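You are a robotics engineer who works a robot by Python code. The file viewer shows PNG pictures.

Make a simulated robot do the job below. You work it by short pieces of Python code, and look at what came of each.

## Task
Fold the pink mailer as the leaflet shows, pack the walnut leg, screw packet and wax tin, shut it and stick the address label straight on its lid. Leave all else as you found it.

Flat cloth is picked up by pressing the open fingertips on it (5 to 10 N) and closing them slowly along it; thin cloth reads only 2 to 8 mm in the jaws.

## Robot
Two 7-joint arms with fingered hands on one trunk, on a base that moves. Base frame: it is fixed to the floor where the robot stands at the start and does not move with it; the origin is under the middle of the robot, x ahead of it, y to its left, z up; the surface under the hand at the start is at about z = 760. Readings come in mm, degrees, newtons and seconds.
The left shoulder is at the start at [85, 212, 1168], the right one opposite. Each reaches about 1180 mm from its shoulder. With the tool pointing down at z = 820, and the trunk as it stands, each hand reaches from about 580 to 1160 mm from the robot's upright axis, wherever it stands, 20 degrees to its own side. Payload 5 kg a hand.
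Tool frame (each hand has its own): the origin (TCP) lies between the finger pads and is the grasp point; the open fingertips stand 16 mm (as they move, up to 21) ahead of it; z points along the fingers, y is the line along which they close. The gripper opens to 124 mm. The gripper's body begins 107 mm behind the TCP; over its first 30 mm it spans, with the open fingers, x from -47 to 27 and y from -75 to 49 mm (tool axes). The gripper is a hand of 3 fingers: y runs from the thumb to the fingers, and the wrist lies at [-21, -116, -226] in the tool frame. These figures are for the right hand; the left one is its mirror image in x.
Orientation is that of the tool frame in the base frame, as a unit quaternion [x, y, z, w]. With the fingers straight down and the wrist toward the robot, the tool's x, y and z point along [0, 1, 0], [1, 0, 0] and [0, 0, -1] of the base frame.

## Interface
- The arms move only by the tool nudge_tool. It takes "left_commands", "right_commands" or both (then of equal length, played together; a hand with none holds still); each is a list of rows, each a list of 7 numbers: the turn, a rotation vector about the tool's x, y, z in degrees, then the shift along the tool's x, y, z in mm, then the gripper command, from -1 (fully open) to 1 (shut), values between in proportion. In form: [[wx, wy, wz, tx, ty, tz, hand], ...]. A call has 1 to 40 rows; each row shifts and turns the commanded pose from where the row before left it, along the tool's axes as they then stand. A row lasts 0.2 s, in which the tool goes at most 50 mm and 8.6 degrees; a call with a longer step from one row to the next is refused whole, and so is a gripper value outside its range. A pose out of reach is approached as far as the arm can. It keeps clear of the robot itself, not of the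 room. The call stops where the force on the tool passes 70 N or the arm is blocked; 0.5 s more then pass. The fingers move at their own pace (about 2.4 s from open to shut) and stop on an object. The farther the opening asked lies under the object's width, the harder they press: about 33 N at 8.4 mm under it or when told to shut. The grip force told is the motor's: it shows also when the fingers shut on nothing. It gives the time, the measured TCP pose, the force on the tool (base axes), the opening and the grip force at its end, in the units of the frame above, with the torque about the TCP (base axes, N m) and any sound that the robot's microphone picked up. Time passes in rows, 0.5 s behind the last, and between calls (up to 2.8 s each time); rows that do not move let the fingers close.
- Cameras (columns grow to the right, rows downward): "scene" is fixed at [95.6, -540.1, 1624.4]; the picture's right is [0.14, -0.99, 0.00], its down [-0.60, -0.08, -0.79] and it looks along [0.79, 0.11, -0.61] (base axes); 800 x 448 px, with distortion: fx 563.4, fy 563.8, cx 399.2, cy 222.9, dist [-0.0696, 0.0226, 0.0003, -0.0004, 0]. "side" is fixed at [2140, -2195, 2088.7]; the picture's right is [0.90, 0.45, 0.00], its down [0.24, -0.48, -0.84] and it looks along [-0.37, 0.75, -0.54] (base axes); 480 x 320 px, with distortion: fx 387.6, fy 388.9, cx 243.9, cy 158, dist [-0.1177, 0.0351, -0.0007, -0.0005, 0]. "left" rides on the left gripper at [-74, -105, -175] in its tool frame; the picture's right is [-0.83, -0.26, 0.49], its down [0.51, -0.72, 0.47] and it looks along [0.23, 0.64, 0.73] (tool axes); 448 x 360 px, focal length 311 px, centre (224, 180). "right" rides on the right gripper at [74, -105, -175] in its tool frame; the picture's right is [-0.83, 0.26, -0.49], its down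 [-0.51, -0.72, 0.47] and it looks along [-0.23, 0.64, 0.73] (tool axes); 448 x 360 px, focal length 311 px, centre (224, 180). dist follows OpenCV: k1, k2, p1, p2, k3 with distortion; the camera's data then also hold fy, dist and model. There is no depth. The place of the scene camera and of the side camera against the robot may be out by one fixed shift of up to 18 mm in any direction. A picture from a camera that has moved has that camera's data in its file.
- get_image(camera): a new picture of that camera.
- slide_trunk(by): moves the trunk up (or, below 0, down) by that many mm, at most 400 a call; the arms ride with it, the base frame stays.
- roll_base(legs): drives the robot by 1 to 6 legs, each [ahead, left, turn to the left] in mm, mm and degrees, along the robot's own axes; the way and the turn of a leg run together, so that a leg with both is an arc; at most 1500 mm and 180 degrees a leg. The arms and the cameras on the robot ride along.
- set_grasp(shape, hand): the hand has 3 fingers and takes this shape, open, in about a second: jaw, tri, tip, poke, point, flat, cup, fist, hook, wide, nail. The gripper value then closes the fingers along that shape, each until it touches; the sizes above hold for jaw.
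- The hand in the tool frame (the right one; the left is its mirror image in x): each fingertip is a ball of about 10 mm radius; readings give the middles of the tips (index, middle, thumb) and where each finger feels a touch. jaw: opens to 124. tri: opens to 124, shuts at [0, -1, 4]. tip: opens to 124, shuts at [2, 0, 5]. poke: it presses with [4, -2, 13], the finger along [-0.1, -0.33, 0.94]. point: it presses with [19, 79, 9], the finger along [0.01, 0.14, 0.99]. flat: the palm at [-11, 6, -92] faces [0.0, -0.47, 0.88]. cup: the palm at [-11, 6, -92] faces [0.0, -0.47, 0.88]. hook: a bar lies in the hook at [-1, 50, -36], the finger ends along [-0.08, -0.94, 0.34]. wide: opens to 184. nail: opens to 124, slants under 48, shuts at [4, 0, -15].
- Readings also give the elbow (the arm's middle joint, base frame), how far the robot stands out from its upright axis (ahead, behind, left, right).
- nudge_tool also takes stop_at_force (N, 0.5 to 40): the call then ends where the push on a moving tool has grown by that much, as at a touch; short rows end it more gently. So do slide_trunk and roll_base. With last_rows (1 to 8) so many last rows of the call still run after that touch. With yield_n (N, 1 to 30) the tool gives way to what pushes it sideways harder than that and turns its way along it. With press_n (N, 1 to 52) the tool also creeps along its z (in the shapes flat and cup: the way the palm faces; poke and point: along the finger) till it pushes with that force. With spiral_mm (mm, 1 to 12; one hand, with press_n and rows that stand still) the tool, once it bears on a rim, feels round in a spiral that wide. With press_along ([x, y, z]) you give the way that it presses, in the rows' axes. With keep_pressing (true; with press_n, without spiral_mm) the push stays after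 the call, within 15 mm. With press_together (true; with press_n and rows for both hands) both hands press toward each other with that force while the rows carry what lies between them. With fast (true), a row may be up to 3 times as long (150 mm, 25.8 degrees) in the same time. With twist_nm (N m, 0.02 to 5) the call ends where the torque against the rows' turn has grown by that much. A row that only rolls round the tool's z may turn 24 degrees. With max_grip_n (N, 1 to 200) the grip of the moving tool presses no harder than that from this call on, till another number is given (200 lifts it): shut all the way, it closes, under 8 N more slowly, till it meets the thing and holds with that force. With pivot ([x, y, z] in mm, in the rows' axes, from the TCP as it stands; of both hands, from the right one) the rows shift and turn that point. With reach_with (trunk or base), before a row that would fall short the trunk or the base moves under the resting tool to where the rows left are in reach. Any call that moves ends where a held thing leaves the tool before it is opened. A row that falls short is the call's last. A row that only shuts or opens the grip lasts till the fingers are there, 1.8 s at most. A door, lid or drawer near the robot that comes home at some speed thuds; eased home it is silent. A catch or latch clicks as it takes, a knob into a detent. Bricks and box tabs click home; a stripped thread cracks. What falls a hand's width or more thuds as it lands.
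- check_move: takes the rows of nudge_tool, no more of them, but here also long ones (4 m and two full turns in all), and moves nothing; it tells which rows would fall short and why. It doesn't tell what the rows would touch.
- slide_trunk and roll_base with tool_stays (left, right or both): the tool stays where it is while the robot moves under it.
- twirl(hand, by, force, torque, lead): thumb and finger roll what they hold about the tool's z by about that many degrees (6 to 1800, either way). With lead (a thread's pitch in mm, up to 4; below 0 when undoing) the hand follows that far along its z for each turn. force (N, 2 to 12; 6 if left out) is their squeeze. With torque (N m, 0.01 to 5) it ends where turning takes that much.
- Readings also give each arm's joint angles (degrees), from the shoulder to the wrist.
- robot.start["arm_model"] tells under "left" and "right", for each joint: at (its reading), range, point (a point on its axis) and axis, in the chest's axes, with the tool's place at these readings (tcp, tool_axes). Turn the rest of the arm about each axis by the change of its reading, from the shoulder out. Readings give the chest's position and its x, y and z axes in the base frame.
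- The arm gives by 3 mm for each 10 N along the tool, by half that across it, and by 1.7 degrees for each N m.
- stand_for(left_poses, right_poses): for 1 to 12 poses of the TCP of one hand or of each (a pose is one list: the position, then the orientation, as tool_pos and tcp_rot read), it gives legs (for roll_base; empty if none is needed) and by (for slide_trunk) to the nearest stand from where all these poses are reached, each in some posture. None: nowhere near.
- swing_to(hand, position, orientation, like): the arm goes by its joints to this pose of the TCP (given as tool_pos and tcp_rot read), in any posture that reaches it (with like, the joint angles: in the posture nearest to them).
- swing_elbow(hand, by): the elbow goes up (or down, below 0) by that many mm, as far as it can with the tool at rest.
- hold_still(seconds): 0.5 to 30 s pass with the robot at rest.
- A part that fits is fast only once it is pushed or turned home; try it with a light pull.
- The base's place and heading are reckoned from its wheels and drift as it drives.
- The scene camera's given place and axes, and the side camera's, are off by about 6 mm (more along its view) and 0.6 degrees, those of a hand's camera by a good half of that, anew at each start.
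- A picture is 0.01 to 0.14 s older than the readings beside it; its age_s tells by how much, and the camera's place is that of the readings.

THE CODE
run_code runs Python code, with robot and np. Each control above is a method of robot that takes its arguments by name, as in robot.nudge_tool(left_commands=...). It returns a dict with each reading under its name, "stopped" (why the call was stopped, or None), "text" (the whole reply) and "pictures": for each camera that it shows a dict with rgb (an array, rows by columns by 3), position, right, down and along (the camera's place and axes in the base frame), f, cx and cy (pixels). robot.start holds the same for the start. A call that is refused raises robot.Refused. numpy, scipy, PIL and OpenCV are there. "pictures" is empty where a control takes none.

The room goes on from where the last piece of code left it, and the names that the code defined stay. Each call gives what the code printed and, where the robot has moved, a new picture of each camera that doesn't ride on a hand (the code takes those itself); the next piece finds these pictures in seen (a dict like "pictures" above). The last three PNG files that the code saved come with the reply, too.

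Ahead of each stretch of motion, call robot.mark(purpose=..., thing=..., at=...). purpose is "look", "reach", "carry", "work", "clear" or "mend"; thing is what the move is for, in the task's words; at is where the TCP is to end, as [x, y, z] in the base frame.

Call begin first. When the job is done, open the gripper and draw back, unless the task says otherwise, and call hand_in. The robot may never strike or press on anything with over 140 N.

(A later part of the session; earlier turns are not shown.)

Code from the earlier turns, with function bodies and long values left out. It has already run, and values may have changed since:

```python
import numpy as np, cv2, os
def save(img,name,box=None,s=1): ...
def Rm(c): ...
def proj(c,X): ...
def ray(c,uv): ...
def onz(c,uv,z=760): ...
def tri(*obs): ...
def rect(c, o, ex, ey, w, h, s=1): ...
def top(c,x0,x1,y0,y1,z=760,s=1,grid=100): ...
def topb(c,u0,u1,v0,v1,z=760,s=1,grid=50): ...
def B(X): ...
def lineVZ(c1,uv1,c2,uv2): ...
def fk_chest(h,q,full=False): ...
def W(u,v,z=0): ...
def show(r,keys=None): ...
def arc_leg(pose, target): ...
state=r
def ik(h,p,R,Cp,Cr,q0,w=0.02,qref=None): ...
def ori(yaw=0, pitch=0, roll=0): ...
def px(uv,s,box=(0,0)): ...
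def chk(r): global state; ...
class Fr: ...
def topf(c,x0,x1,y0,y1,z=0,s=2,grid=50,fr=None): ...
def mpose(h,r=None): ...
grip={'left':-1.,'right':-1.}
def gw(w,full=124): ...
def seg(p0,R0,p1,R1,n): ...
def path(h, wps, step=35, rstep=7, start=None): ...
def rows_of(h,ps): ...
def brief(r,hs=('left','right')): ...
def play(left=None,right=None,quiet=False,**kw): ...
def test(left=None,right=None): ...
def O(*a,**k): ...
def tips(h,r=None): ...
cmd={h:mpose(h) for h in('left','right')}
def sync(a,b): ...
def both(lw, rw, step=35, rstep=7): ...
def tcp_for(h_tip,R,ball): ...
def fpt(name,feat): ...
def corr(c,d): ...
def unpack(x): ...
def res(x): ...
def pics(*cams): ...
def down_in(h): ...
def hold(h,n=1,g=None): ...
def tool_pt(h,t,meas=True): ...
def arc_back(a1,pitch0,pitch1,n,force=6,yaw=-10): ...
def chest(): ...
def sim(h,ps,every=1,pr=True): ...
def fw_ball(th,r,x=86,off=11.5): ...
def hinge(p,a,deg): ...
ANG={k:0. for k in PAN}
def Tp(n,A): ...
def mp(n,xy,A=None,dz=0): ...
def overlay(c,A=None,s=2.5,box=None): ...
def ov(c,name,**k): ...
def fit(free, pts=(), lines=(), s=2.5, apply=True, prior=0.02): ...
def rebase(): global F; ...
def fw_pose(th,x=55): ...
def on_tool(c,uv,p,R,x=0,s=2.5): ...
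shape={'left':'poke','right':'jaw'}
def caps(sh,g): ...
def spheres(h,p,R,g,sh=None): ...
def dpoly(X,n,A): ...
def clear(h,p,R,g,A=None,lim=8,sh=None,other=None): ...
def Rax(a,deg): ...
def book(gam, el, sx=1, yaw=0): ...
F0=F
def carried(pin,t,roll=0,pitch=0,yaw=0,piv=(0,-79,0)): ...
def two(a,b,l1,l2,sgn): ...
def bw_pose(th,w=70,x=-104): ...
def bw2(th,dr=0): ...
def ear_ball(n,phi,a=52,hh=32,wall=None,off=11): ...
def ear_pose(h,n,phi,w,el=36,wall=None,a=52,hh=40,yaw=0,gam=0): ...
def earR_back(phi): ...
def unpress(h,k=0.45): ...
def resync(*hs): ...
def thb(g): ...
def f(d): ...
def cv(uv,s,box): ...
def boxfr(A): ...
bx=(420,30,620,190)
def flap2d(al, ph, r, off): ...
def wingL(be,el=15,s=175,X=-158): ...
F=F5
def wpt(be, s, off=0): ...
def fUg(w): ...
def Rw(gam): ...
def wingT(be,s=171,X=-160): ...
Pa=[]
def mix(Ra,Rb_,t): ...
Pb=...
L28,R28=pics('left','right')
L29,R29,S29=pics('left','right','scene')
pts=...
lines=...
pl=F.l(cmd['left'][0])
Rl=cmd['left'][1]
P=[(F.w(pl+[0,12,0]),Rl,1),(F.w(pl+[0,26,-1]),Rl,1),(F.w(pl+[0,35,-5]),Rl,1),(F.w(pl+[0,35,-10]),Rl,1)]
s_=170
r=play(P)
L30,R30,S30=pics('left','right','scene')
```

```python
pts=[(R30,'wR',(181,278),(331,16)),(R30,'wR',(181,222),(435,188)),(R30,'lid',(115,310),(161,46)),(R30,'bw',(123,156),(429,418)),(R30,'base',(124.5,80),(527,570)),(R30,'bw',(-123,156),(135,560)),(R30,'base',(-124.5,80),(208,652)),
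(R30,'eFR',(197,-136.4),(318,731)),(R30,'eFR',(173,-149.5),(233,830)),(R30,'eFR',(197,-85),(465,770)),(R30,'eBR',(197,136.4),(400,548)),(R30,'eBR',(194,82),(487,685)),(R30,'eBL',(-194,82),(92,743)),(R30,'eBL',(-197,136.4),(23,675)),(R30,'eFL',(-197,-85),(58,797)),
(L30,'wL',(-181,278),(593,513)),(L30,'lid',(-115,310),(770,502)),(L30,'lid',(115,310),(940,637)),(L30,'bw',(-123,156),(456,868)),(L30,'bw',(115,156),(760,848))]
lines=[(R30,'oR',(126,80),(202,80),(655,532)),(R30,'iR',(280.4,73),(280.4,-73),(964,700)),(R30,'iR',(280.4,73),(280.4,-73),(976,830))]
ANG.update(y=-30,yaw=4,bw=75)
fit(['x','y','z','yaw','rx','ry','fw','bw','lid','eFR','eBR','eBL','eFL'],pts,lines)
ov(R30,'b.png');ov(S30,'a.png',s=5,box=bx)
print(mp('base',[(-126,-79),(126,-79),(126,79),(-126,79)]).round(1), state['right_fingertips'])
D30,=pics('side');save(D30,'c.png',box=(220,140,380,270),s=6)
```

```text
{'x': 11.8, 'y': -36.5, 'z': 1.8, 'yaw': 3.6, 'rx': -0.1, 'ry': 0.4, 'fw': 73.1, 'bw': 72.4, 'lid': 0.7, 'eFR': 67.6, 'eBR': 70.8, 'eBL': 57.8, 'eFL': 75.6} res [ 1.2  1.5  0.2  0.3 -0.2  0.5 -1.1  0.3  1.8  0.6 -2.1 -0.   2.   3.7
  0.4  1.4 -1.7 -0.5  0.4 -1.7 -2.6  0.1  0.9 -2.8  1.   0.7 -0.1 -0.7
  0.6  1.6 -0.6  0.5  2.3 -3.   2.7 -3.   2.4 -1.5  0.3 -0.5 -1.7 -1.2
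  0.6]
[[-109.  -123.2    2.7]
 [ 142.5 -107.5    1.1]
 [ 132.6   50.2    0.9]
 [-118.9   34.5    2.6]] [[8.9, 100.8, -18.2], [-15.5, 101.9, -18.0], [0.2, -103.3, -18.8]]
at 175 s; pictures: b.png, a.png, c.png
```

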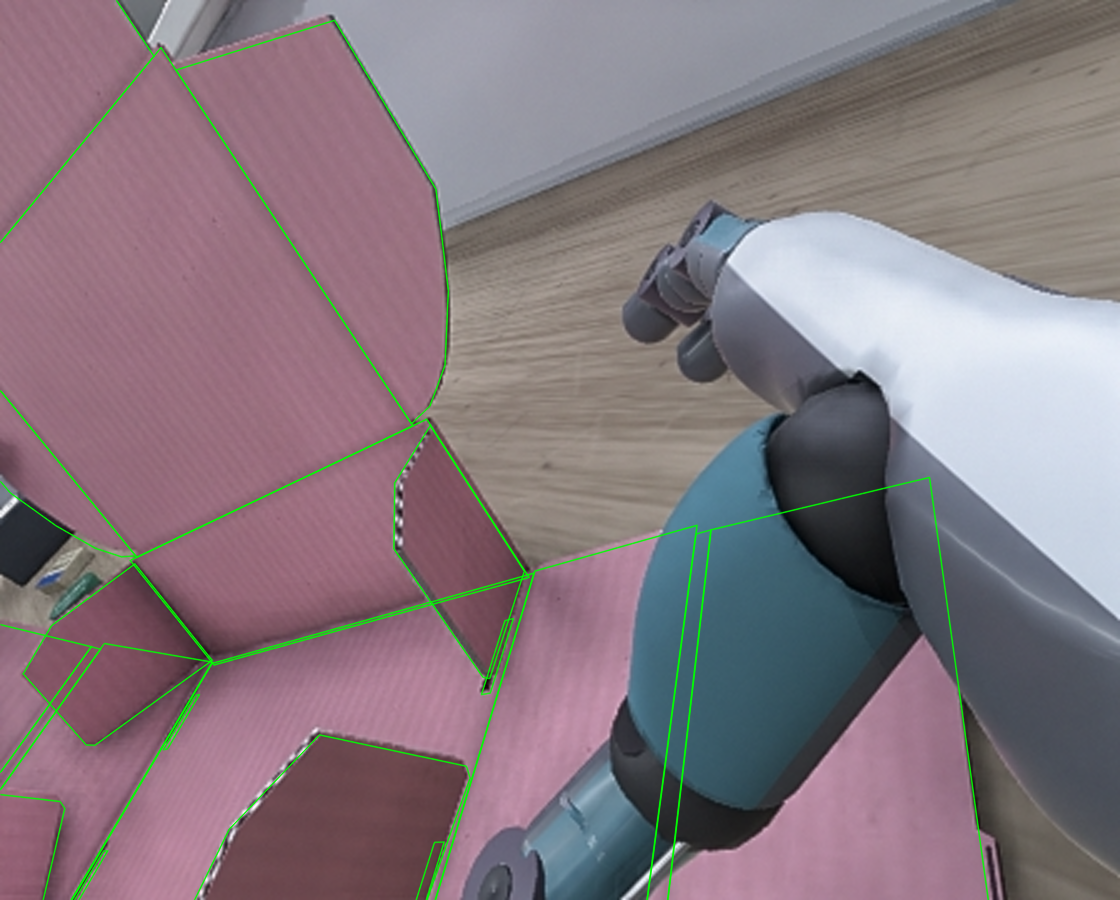

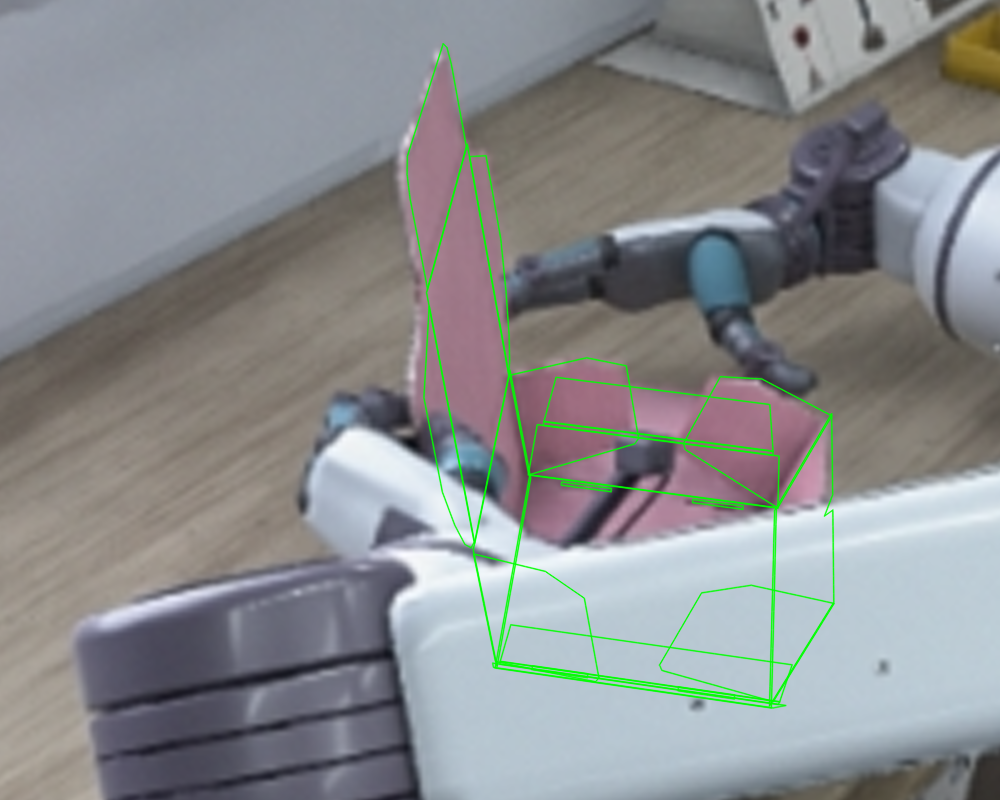

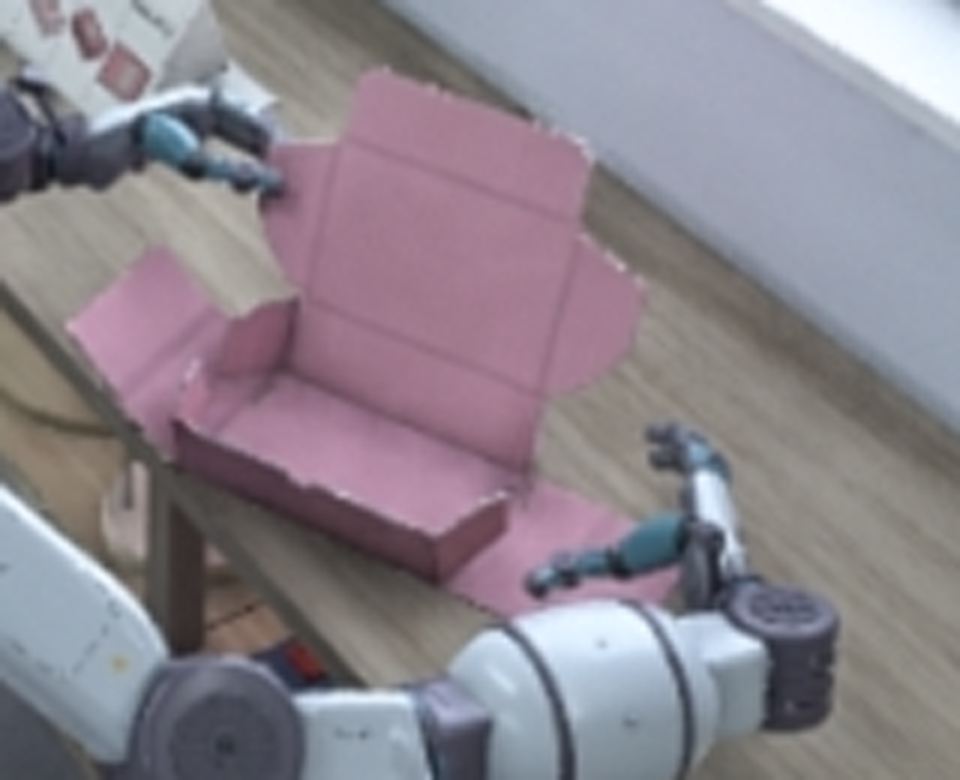

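```python
p,R=mpose('right')
def tool_on_x(c,uv,x,h='right',s=2.5):
    p,R=mpose(h);o=R.T@(c['position']-p);d=R.T@ray(c,px(uv,s))[0];t=(x-o[0])/d[0];return (o+t*d).round(1)
print('IP',tool_on_x(R30,(497,885),11),'MCP',tool_on_x(R30,(632,745),13))
print('index tip',tool_on_x(R30,(650,318),9),'DIP',tool_on_x(R30,(655,272),19),'PIP',tool_on_x(R30,(697,225),20))
print(proj(R30,p+np.array(state['right_fingertips'])@R.T)*2.5)
save(R30,'a.png',box=(230,60,340,170),s=8)
save(S30,'b.png',box=(510,50,600,120),s=10)
```

```text
IP [ 11.  -79.9 -36.6] MCP [ 13.  -63.1 -75.3]
index tip [  9.   99.7 -20.4] DIP [ 19.   97.9 -37.6] PIP [ 20.   94.8 -61. ]
[[ 646.42769145  319.26701258]
 [ 702.69749955  356.062141  ]
 [ 461.86570941 1058.03547811]]
at 175 s; pictures: a.png, b.png
```

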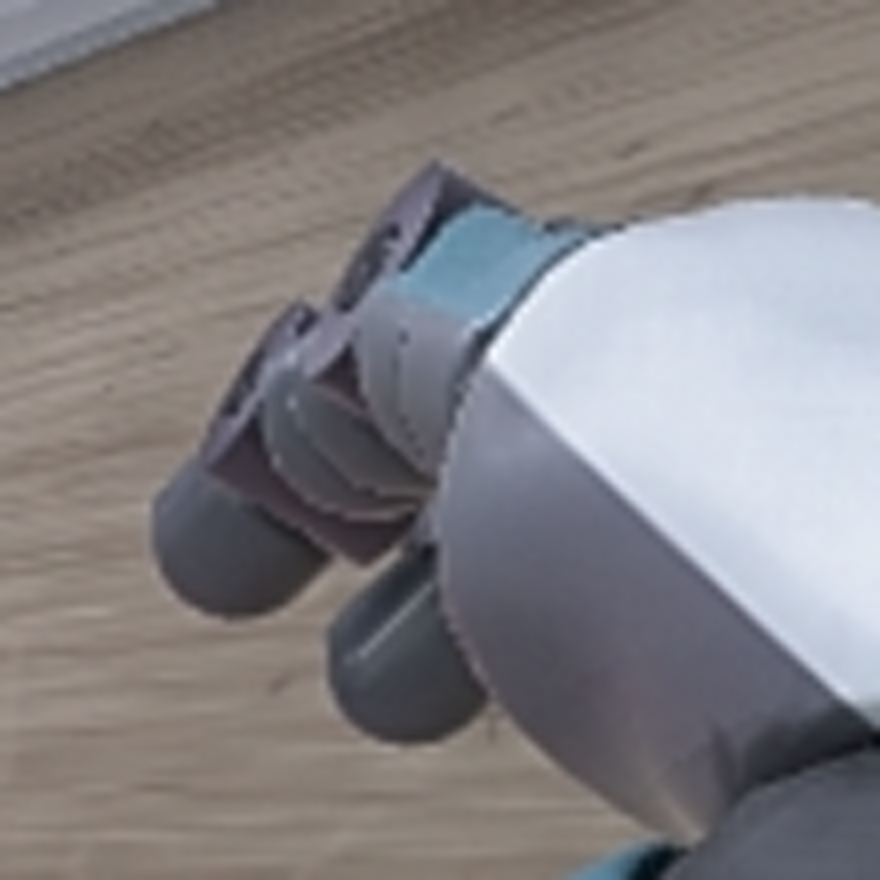

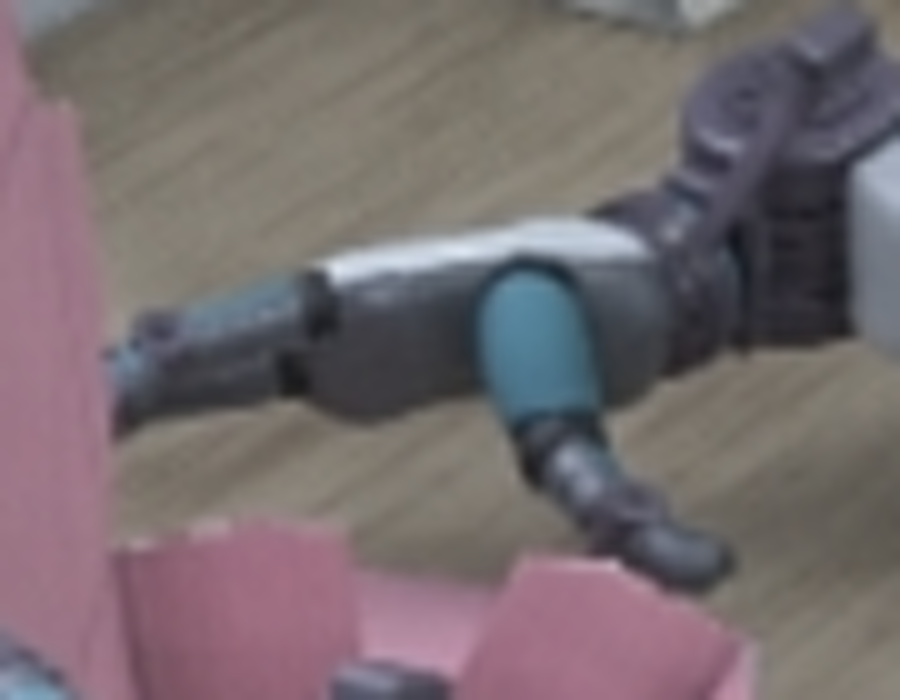

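```python
ANG.update(z=0,rx=0,ry=0,oL=33);rebase();print(F.o,F.ang,B(F.o))
def fwT(be,s,X,pitch=None):
    b=np.radians(be);return (F.w([X,-79-s*np.cos(b),-1+s*np.sin(b)]),O(0,90-be if pitch is None else pitch))
Rc=cmd['right'][1];Rf=fwT(73,48,38)[1]
wp=[(F.w([185,-5,115]),mix(Rc,Rf,0.3),gw(90)),(F.w([75,-95,125]),mix(Rc,Rf,0.85),gw(40)),fwT(73,100,38)+(gw(36),),fwT(73,48,38)+(gw(36),)]
Pb=path('right',wp,step=36,rstep=8)
for i,a in enumerate(Pb): print(i,F.l(a[0]).round(),clear('right',*a,ANG,lim=12,sh='jaw',other=('left',)+cmd['left']+(1,)))
test(None,Pb);o=sim('right',Pb,4)
```

```text
[1637.92190857 -791.88277148  762.        ] -6.742419290110464 [1806.88762957  212.18764443  762.        ]
0 [192.  12.  68.] {}
1 [188.   3.  92.] {}
2 [185.  -5. 115.] {}
3 [163. -23. 117.] {}
4 [141. -41. 119.] {}
5 [119. -59. 121.] {}
6 [ 97. -77. 123.] {}
7 [ 75. -95. 125.] {}
8 [  57. -102.  110.] {}
9 [  38. -108.   95.] {}
10 [  38. -101.   70.] {}
11 [ 38. -93.  45.] {}
check(12 rows): every row is in reach
right fingertips at the last pose, as now bent (base frame): [[1667.0, -798.0, 854.0], [1692.0, -800.0, 854.0], [1653.0, -993.0, 795.0]]
0 [64, 43, -23, 65, 117, -78, -13] 0.0 elbow [136.0, -482.0, 165.0] wrist [393.0, -121.0, 148.0]
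4 [51, 59, -19, 101, 101, -57, -6] 0.0 elbow [157.0, -618.0, 213.0] wrist [274.0, -194.0, 272.0]
8 [30, 68, -10, 130, 59, -44, 15] 0.0 elbow [145.0, -714.0, 256.0] wrist [96.0, -275.0, 292.0]
11 [27, 60, -14, 130, 44, -44, 15] 0.0 elbow [112.0, -708.0, 193.0] wrist [59.0, -270.0, 227.0]
at 175 s; pictures: scene, side
```

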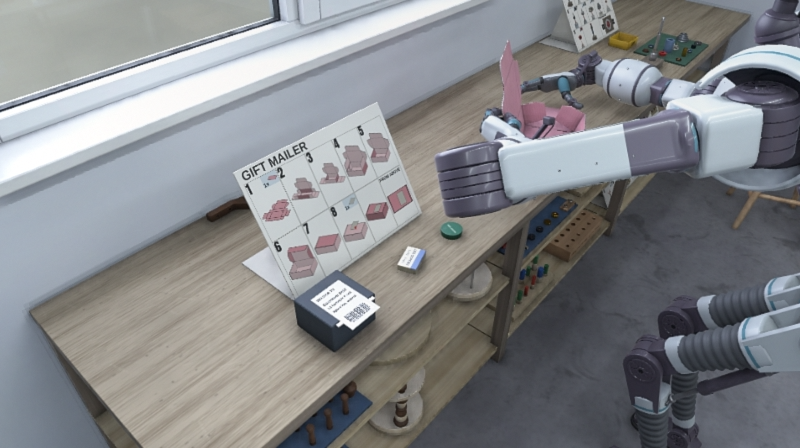

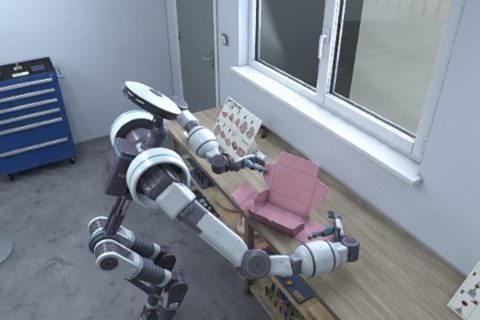

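```python
robot.mark(purpose='reach',thing='pink mailer (front wall, to hold it upright)',at=Pb[-1][0].tolist())
r=chk(robot.set_grasp(shape='jaw',hand='right'));shape['right']='jaw';grip['right']=-1
r=play(None,Pb+[(Pb[-1][0],Pb[-1][1],1)],max_grip_n=33)
print(r['right_fingertips'],tips('right').round(1))
L31,R31,S31=pics('left','right','scene')
ov(R31,'b.png');ov(L31,'c.png')
```

```text
>> left_touch: [[-10.3, 10.6, 2.2], [12.3, 0.8, 4.0], [0.8, 1.7, 2.5]]
>> left_touch: [[-11.3, 9.9, 1.5], [15.9, -0.2, 3.9], [1.9, 2.0, 1.9]]
>> right_touch: [[8.2, 1.8, 5.9], [-15.0, 1.3, 3.8], [-0.5, -1.3, 2.0]]
left pos [-162.7  127.4  166.1] cmd [-164.2  127.3  166. ] rot err 0.2 F [ 0.1 -0.2  0. ] w 5.1 gf 25.0 q [106, 54, -114, 126, 141, 55, 16]
right pos [ 38.9 -93.7  43.9] cmd [ 38.  -93.   44.9] rot err 0.2 F [0.5 0.2 0.1] w 0.0 gf 33.3 q [31, 66, -21, 130, 41, -40, 23]
[[8.1, 6.9, 5.8], [-14.4, 8.2, 3.1], [-0.1, -10.2, 4.0]] [[  30.9  -85.4   40.4]
 [  53.4  -85.    43.4]
 [  39.  -102.3   37.1]]
at 181 s; pictures: scene, side, b.png, c.png
```

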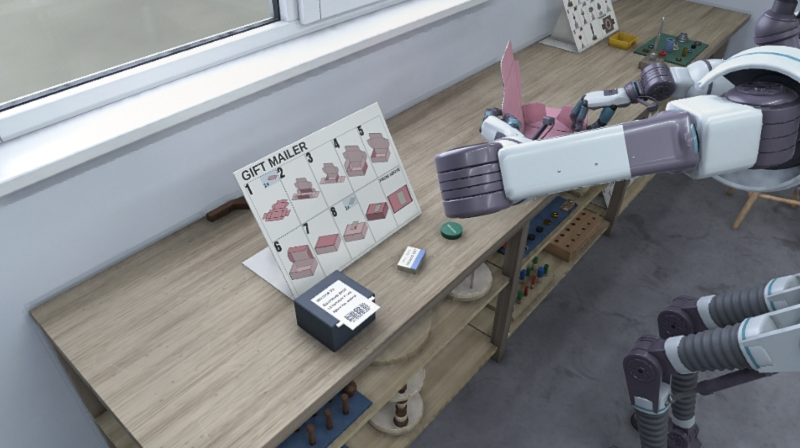

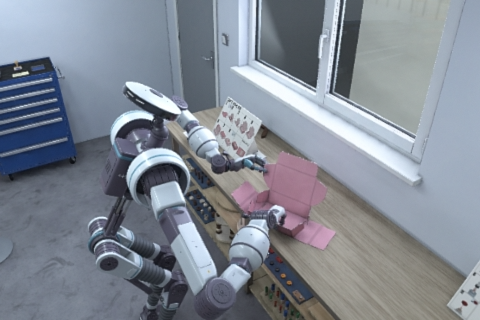

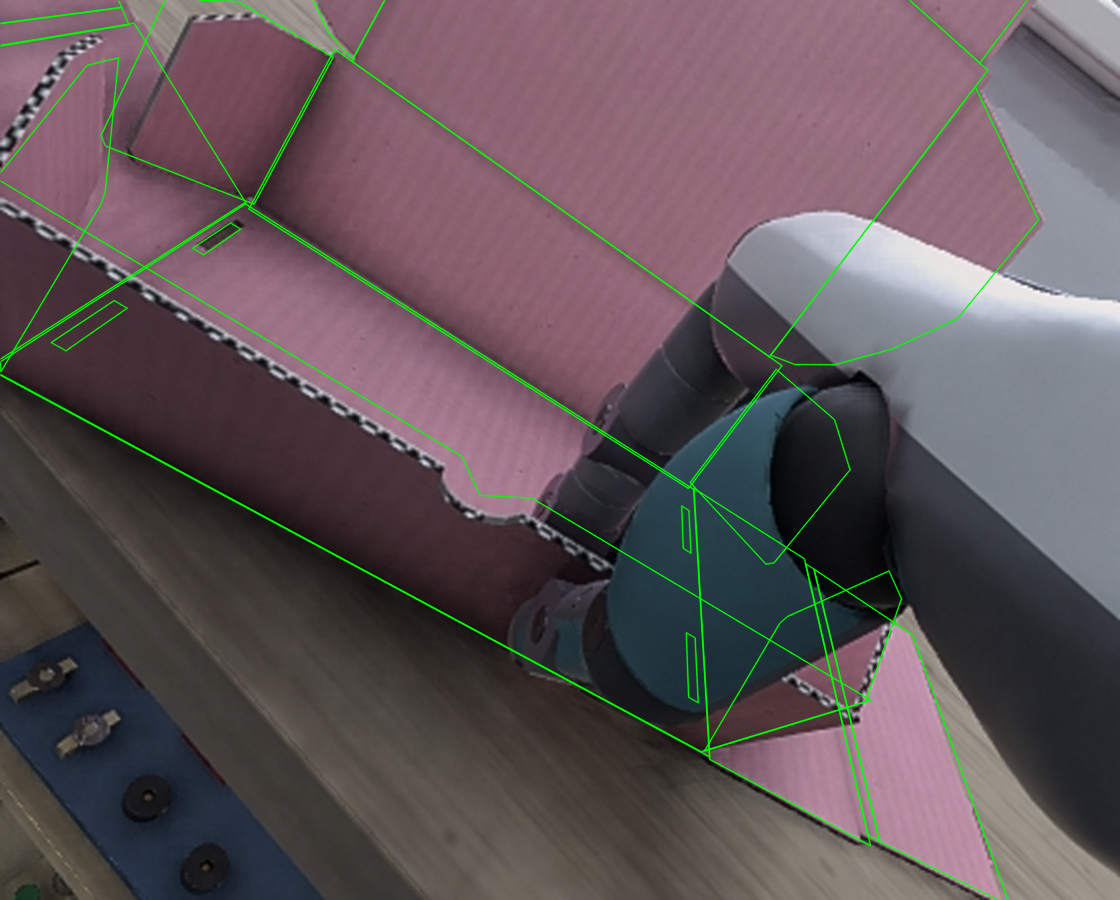

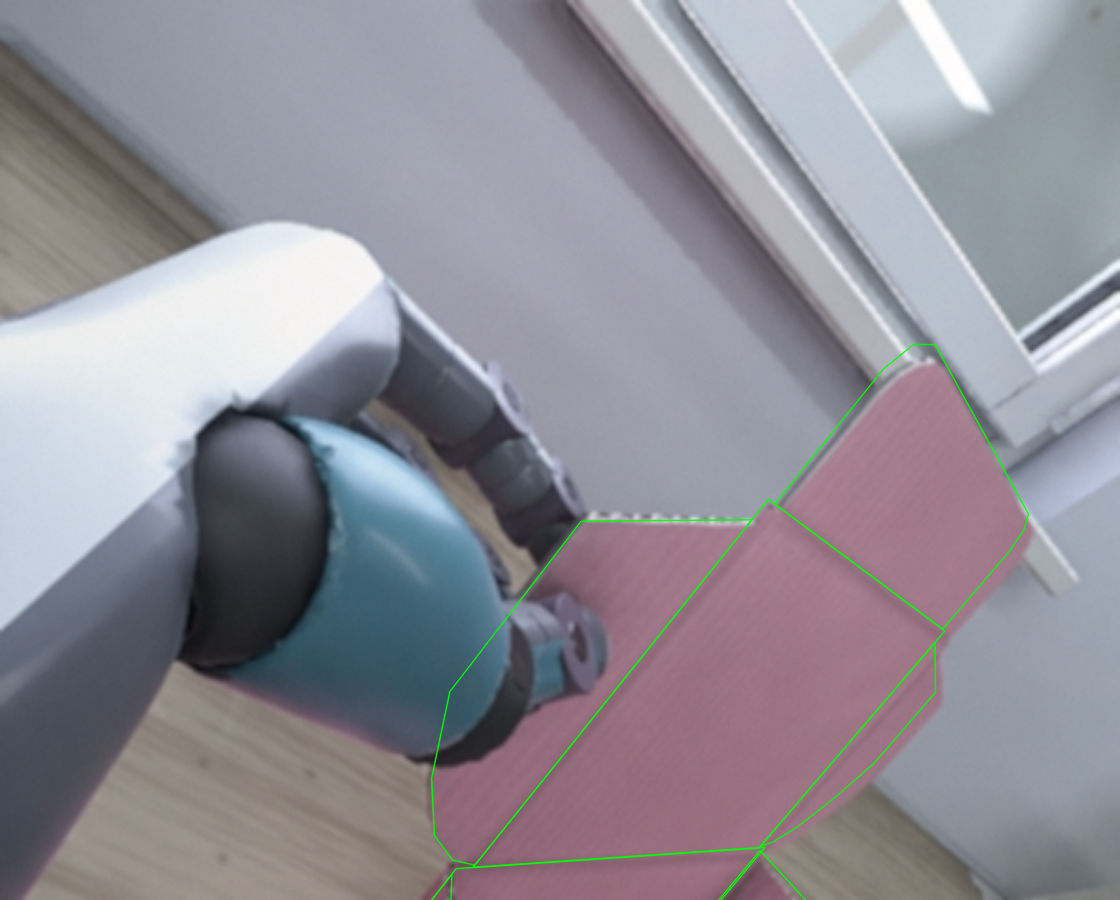

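```python
pin=(F.l(cmd['right'][0]),F.R.T@cmd['right'][1])
Fn=Fr(F.w([2,49,0]),F.ang-20)
def fin(w): return np.array([3.5,w/2+11,5.])
pl=F.l(cmd['left'][0]);Rl=cmd['left'][1]
Lp=[(F.w(pl+[0,4,0]),Rl,gw(16)),(F.w(pl+[0,12,-2]),Rl,gw(34)),(F.w(pl+[-14,20,-5]),Rl,gw(50)),(F.w(pl+[-42,24,-6]),Rl,gw(56)),(F.w(pl+[-75,24,-4]),Rl,gw(56))]
Rst=Fn.R@ori(-90,50)
X,z=flap2d(38,14,52,34);print(X,z)
pst=Fn.w([X,8,z])-Rst@fin(40)
Lp+=path('left',[(Fn.w([-320,70,140]),mix(Rl,Rst,0.55),gw(48)),(pst,Rst,gw(40))],step=32,rstep=8,start=Lp[-1])
N=8;Rp=hold('right',4);As=[dict(ANG,bw=b) for b in(71,68,64,60)]
for i in range(1,N+1):
    t=i/N;t=0.5*t+0.5*(0.5-0.5*np.cos(np.pi*t))
    A=dict(ANG,x=2*t,y=49*t,yaw=-21*t,bw=56,oL=38);As.append(A);Fi=boxfr(A)
    Rp.append((Fi.w(pin[0]+[0,0,0.5]),Fi.R@pin[1],1))
n=max(len(Lp),len(Rp));Lp+=[Lp[-1]]*(n-len(Lp));Rp+=[Rp[-1]]*(n-len(Rp));As+=[As[-1]]*(n-len(As))
for i in range(n): print(i,F.l(Lp[i][0]).round(),clear('left',*Lp[i],As[i],lim=14))
test(Lp,Rp);o=sim('left',Lp,4);o=sim('right',Rp,5)
print(F.l(F0.w([-349,41,0])),F.l(F0.w([-354,186,272])),F.l(F0.w([-370,-80,0])))
```

```text
-248.93822030079292 70.07698183834648
0 [-164.  131.  166.] {'index/wL': -2, 'middle/wL': 8, 'thumb/wL': 8}
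1 [-164.  139.  164.] {'index/wL': 4}
2 [-178.  147.  161.] {'index/wL': 7}
3 [-206.  151.  160.] {'index/wL': 9}
4 [-239.  151.  162.] {}
5 [-244.  162.  159.] {}
6 [-249.  172.  156.] {}
7 [-254.  183.  153.] {}
8 [-260.  193.  149.] {}
9 [-265.  203.  146.] {}
10 [-270.  214.  143.] {}
11 [-275.  224.  140.] {}
12 [-271.  211.  125.] {}
13 [-267.  198.  110.] {}
14 [-264.  185.   95.] {}
15 [-260.  172.   80.] {}
16 [-256.  159.   65.] {}
17 [-253.  146.   50.] {}
check(18 rows): every row is in reach
left fingertips at the last pose, as now bent (base frame): [[1411.0, -629.0, 822.0], [1419.0, -603.0, 814.0], [1402.0, -616.0, 806.0]]
right fingertips at the last pose, as now bent (base frame): [[1634.0, -833.0, 804.0], [1654.0, -843.0, 805.0], [1633.0, -852.0, 801.0]]
0 [106, 54, -114, 125, 140, 55, 17] 0.0 elbow [-787.0, 133.0, 353.0] wrist [-397.0, 29.0, 169.0]
4 [106, 64, -115, 127, 133, 48, 22] 0.0 elbow [-864.0, 98.0, 367.0] wrist [-472.0, 49.0, 165.0]
8 [109, 65, -118, 113, 89, 39, 40] 0.0 elbow [-873.0, 95.0, 380.0] wrist [-511.0, 161.0, 133.0]
12 [116, 61, -126, 99, 56, 47, 49] 0.0 elbow [-840.0, 116.0, 401.0] wrist [-522.0, 252.0, 124.0]
16 [117, 55, -129, 96, 39, 50, 37] 0.0 elbow [-798.0, 135.0, 401.0] wrist [-488.0, 255.0, 107.0]
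17 [117, 54, -130, 97, 35, 49, 33] 0.0 elbow [-788.0, 139.0, 402.0] wrist [-478.0, 251.0, 106.0]
0 [31, 66, -21, 130, 41, -40, 22] 0.0 elbow [138.0, -706.0, 232.0] wrist [59.0, -270.0, 227.0]
5 [31, 62, -20, 131, 35, -45, 27] 0.0 elbow [124.0, -698.0, 202.0] wrist [40.0, -264.0, 227.0]
10 [34, 47, -22, 134, 16, -65, 38] 0.0 elbow [69.0, -643.0, 105.0] wrist [-31.0, -229.0, 227.0]
15 [35, 45, -23, 134, 14, -67, 39] 0.0 elbow [62.0, -635.0, 96.0] wrist [-39.0, -224.0, 227.0]
17 [35, 45, -23, 134, 14, -67, 39] 0.0 elbow [62.0, -635.0, 96.0] wrist [-39.0, -224.0, 227.0]
[-437.59334743  292.14203529    0.        ] [-375.26902897  423.1598941   272.        ] [-511.94732836  194.40010202    0.        ]
at 181 s; pictures: scene, side
```

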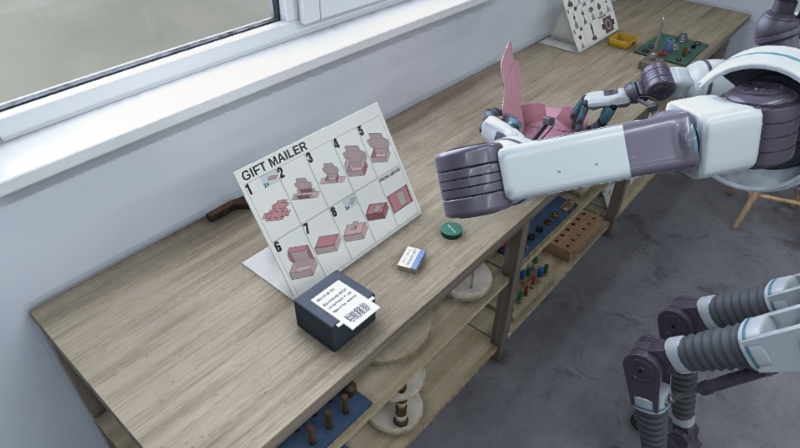

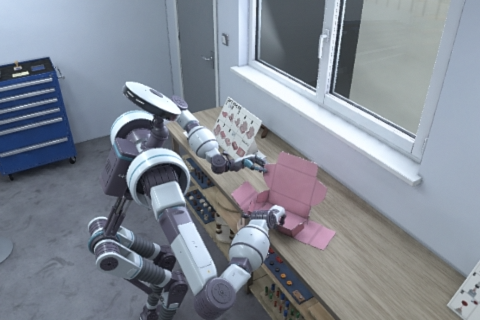

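```python
robot.mark(purpose='reach',thing='pink mailer (left side wall; box drawn back from the bench edge)',at=Lp[-1][0].tolist())
r=play(Lp,Rp)
print(r['right_fingertips'],tips('left').round(1))
L32,R32,S32=pics('left','right','scene')
ANG.update(As[-1]);ANG.update(fw=69,lid=-0.7)
ov(R32,'b.png');ov(L32,'c.png');ov(S32,'a.png',s=5,box=bx)
```

```text
>> right_touch: [[7.0, -0.3, 4.0], [-17.5, 3.0, 4.2], [-0.1, -1.8, 3.5]]
left pos [-253.   147.7   48.6] cmd [-252.7  146.5   49.5] rot err 0.3 F [-0.2 -0.3  0.4] w 41.4 gf 0.1 q [113, 56, -123, 96, 30, 47, 38]
right pos [  4.1 -51.9  47.3] cmd [  4.1 -51.5  45.4] rot err 0.3 F [-0.7 -1.   2.3] w 0.0 gf 33.2 q [34, 45, -22, 134, 14, -67, 39]
[[7.8, 6.2, 4.5], [-15.4, 9.0, 4.8], [-1.1, -9.3, 2.9]] [[-233.9  131.5   67.8]
 [-225.5  154.3   68.1]
 [-269.6  153.2   23. ]]
at 185 s; pictures: scene, side, b.png, c.png, a.png
```

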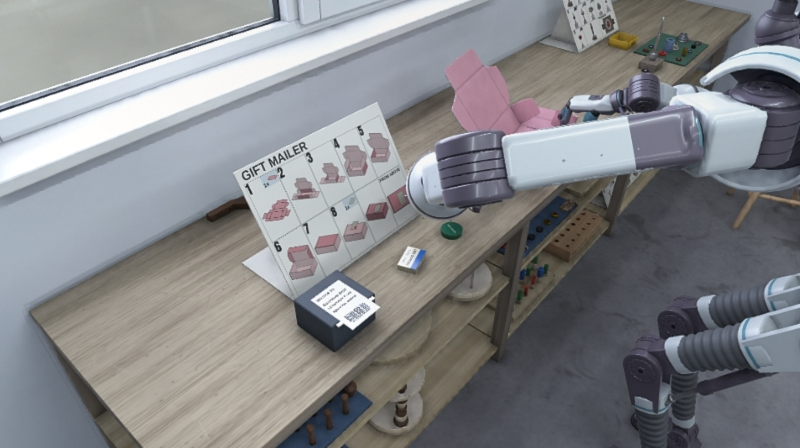

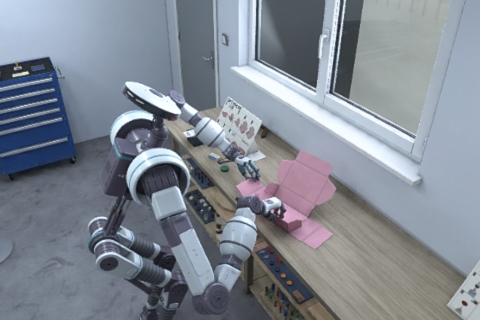

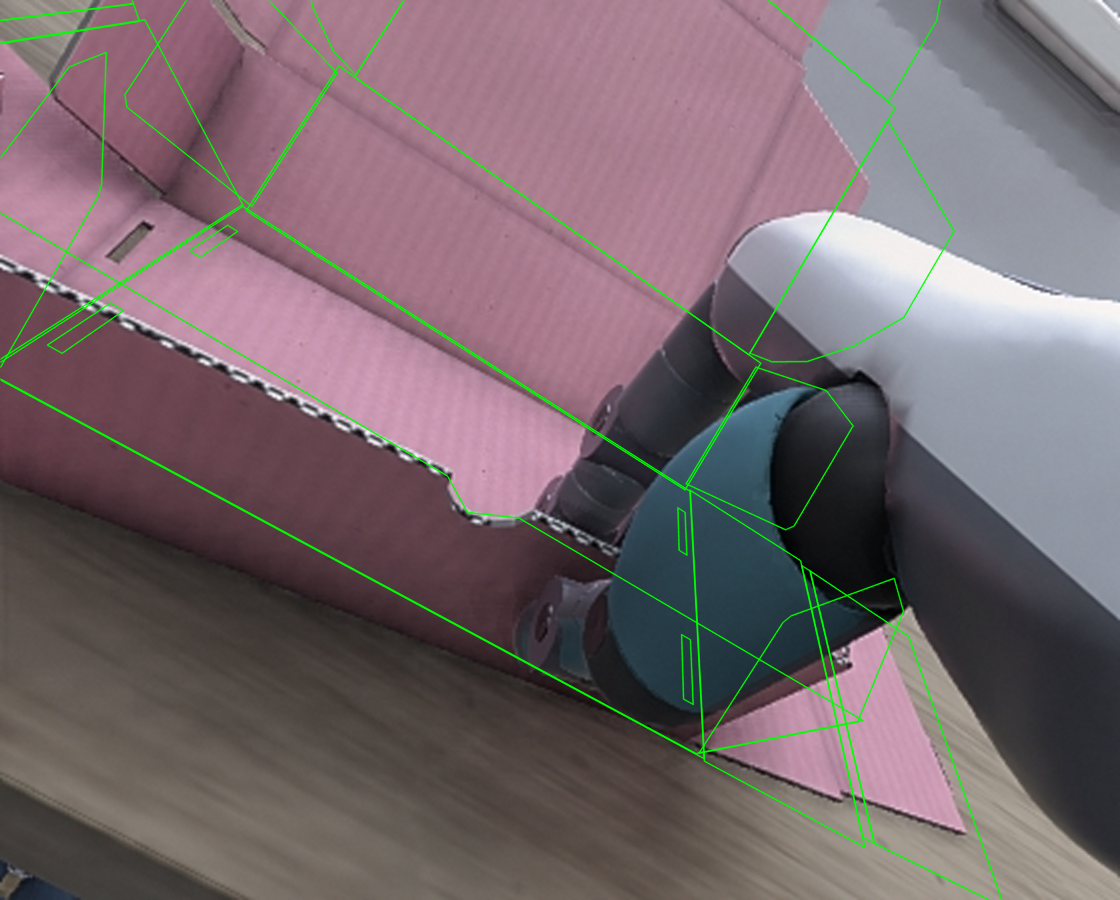

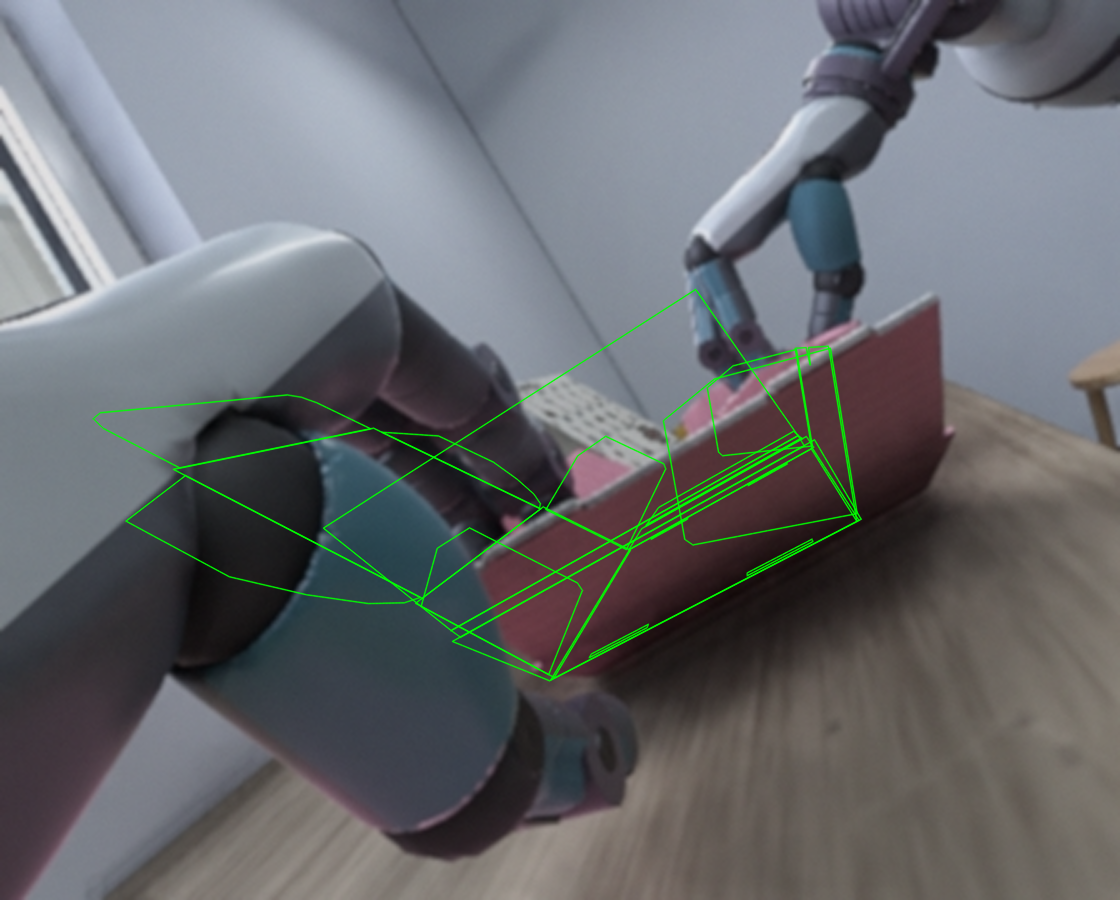

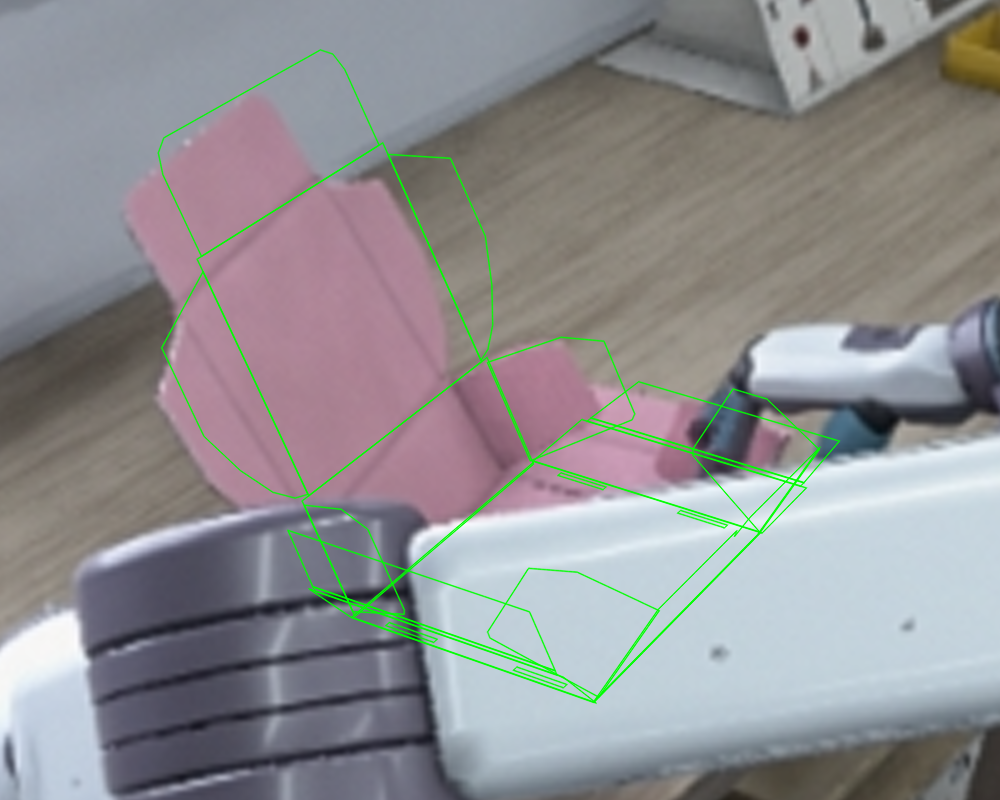

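```python
pts=[(R32,'base',(-124.5,80),(165,197)),(R32,'bw',(-123,156),(243,45)),(R32,'lid',(115,310),(803,65)),(R32,'wR',(181,278),(868,182)),(R32,'base',(-119.7,42),(130,242)),(R32,'iR',(280.4,-73),(965,832)),(R32,'oR',(202,-80),(840,801)),(R32,'base',(126,-80),(695,748)),(R32,'fw',(-10,-154),(450,475)),(R32,'fw',(10,-154),(533,515)),(R32,'eBL',(-194,82),(55,97)),
(L32,'iL',(-280.4,-73),(938,298)),(L32,'oL',(-202,-80),(953,433)),(L32,'base',(-126,-80),(928,488))]
lines=[(R32,'fw',(-123,-154),(123,-154),(3,262)),(R32,'fw',(-123,-80),(123,-80),(3,478)),(L32,'iL',(-280.4,-73),(-280.4,73),(650,455))]
ANG.update(yaw=-12,oL=25)
fit(['x','y','z','yaw','rx','ry','fw','bw','eBL','oL','sL'],pts,lines)
ov(R32,'b.png');ov(L32,'c.png')
Fb=boxfr(ANG);print(Fb.l(F.w(tips('left'))).round(1),Fb.l(F.w(tips('right'))).round(1),B(Fb.o),Fb.ang)
print(Fb.l(F.w(mp('iL',[(-208,0),(-280.4,0)]))).round(1))
```

```text
{'x': -12.8, 'y': 43.4, 'z': -2.4, 'yaw': -12.7, 'rx': 1.3, 'ry': -0.2, 'fw': 80.7, 'bw': 49.3, 'eBL': 66.0, 'oL': 25.4, 'sL': 8.9} res [-1.3  0.2  3.  -1.7  0.8  1.5 -0.1  1.4  1.7  0.5  0.3  0.2  1.1 -0.5
 -0.9 -2.1  0.9  0.3 -3.7 -2.3 -0.   0.   0.1 -1.5  0.7 -0.4  0.5  3.
 -0.9  1.2  0.7]
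[[-235.1   37.6   67.8]
 [-231.9   61.7   68.1]
 [-274.6   50.9   23. ]] [[ 30.7 -80.9  44.8]
 [ 54.1 -81.6  45.4]
 [ 37.3 -97.4  41.8]] [1776.50960578  245.68206826  762.        ] -19.395948613037586
[[-199.2   -0.8   32.5]
 [-258.4   -1.8   74.2]]
at 185 s; pictures: b.png, c.png
```

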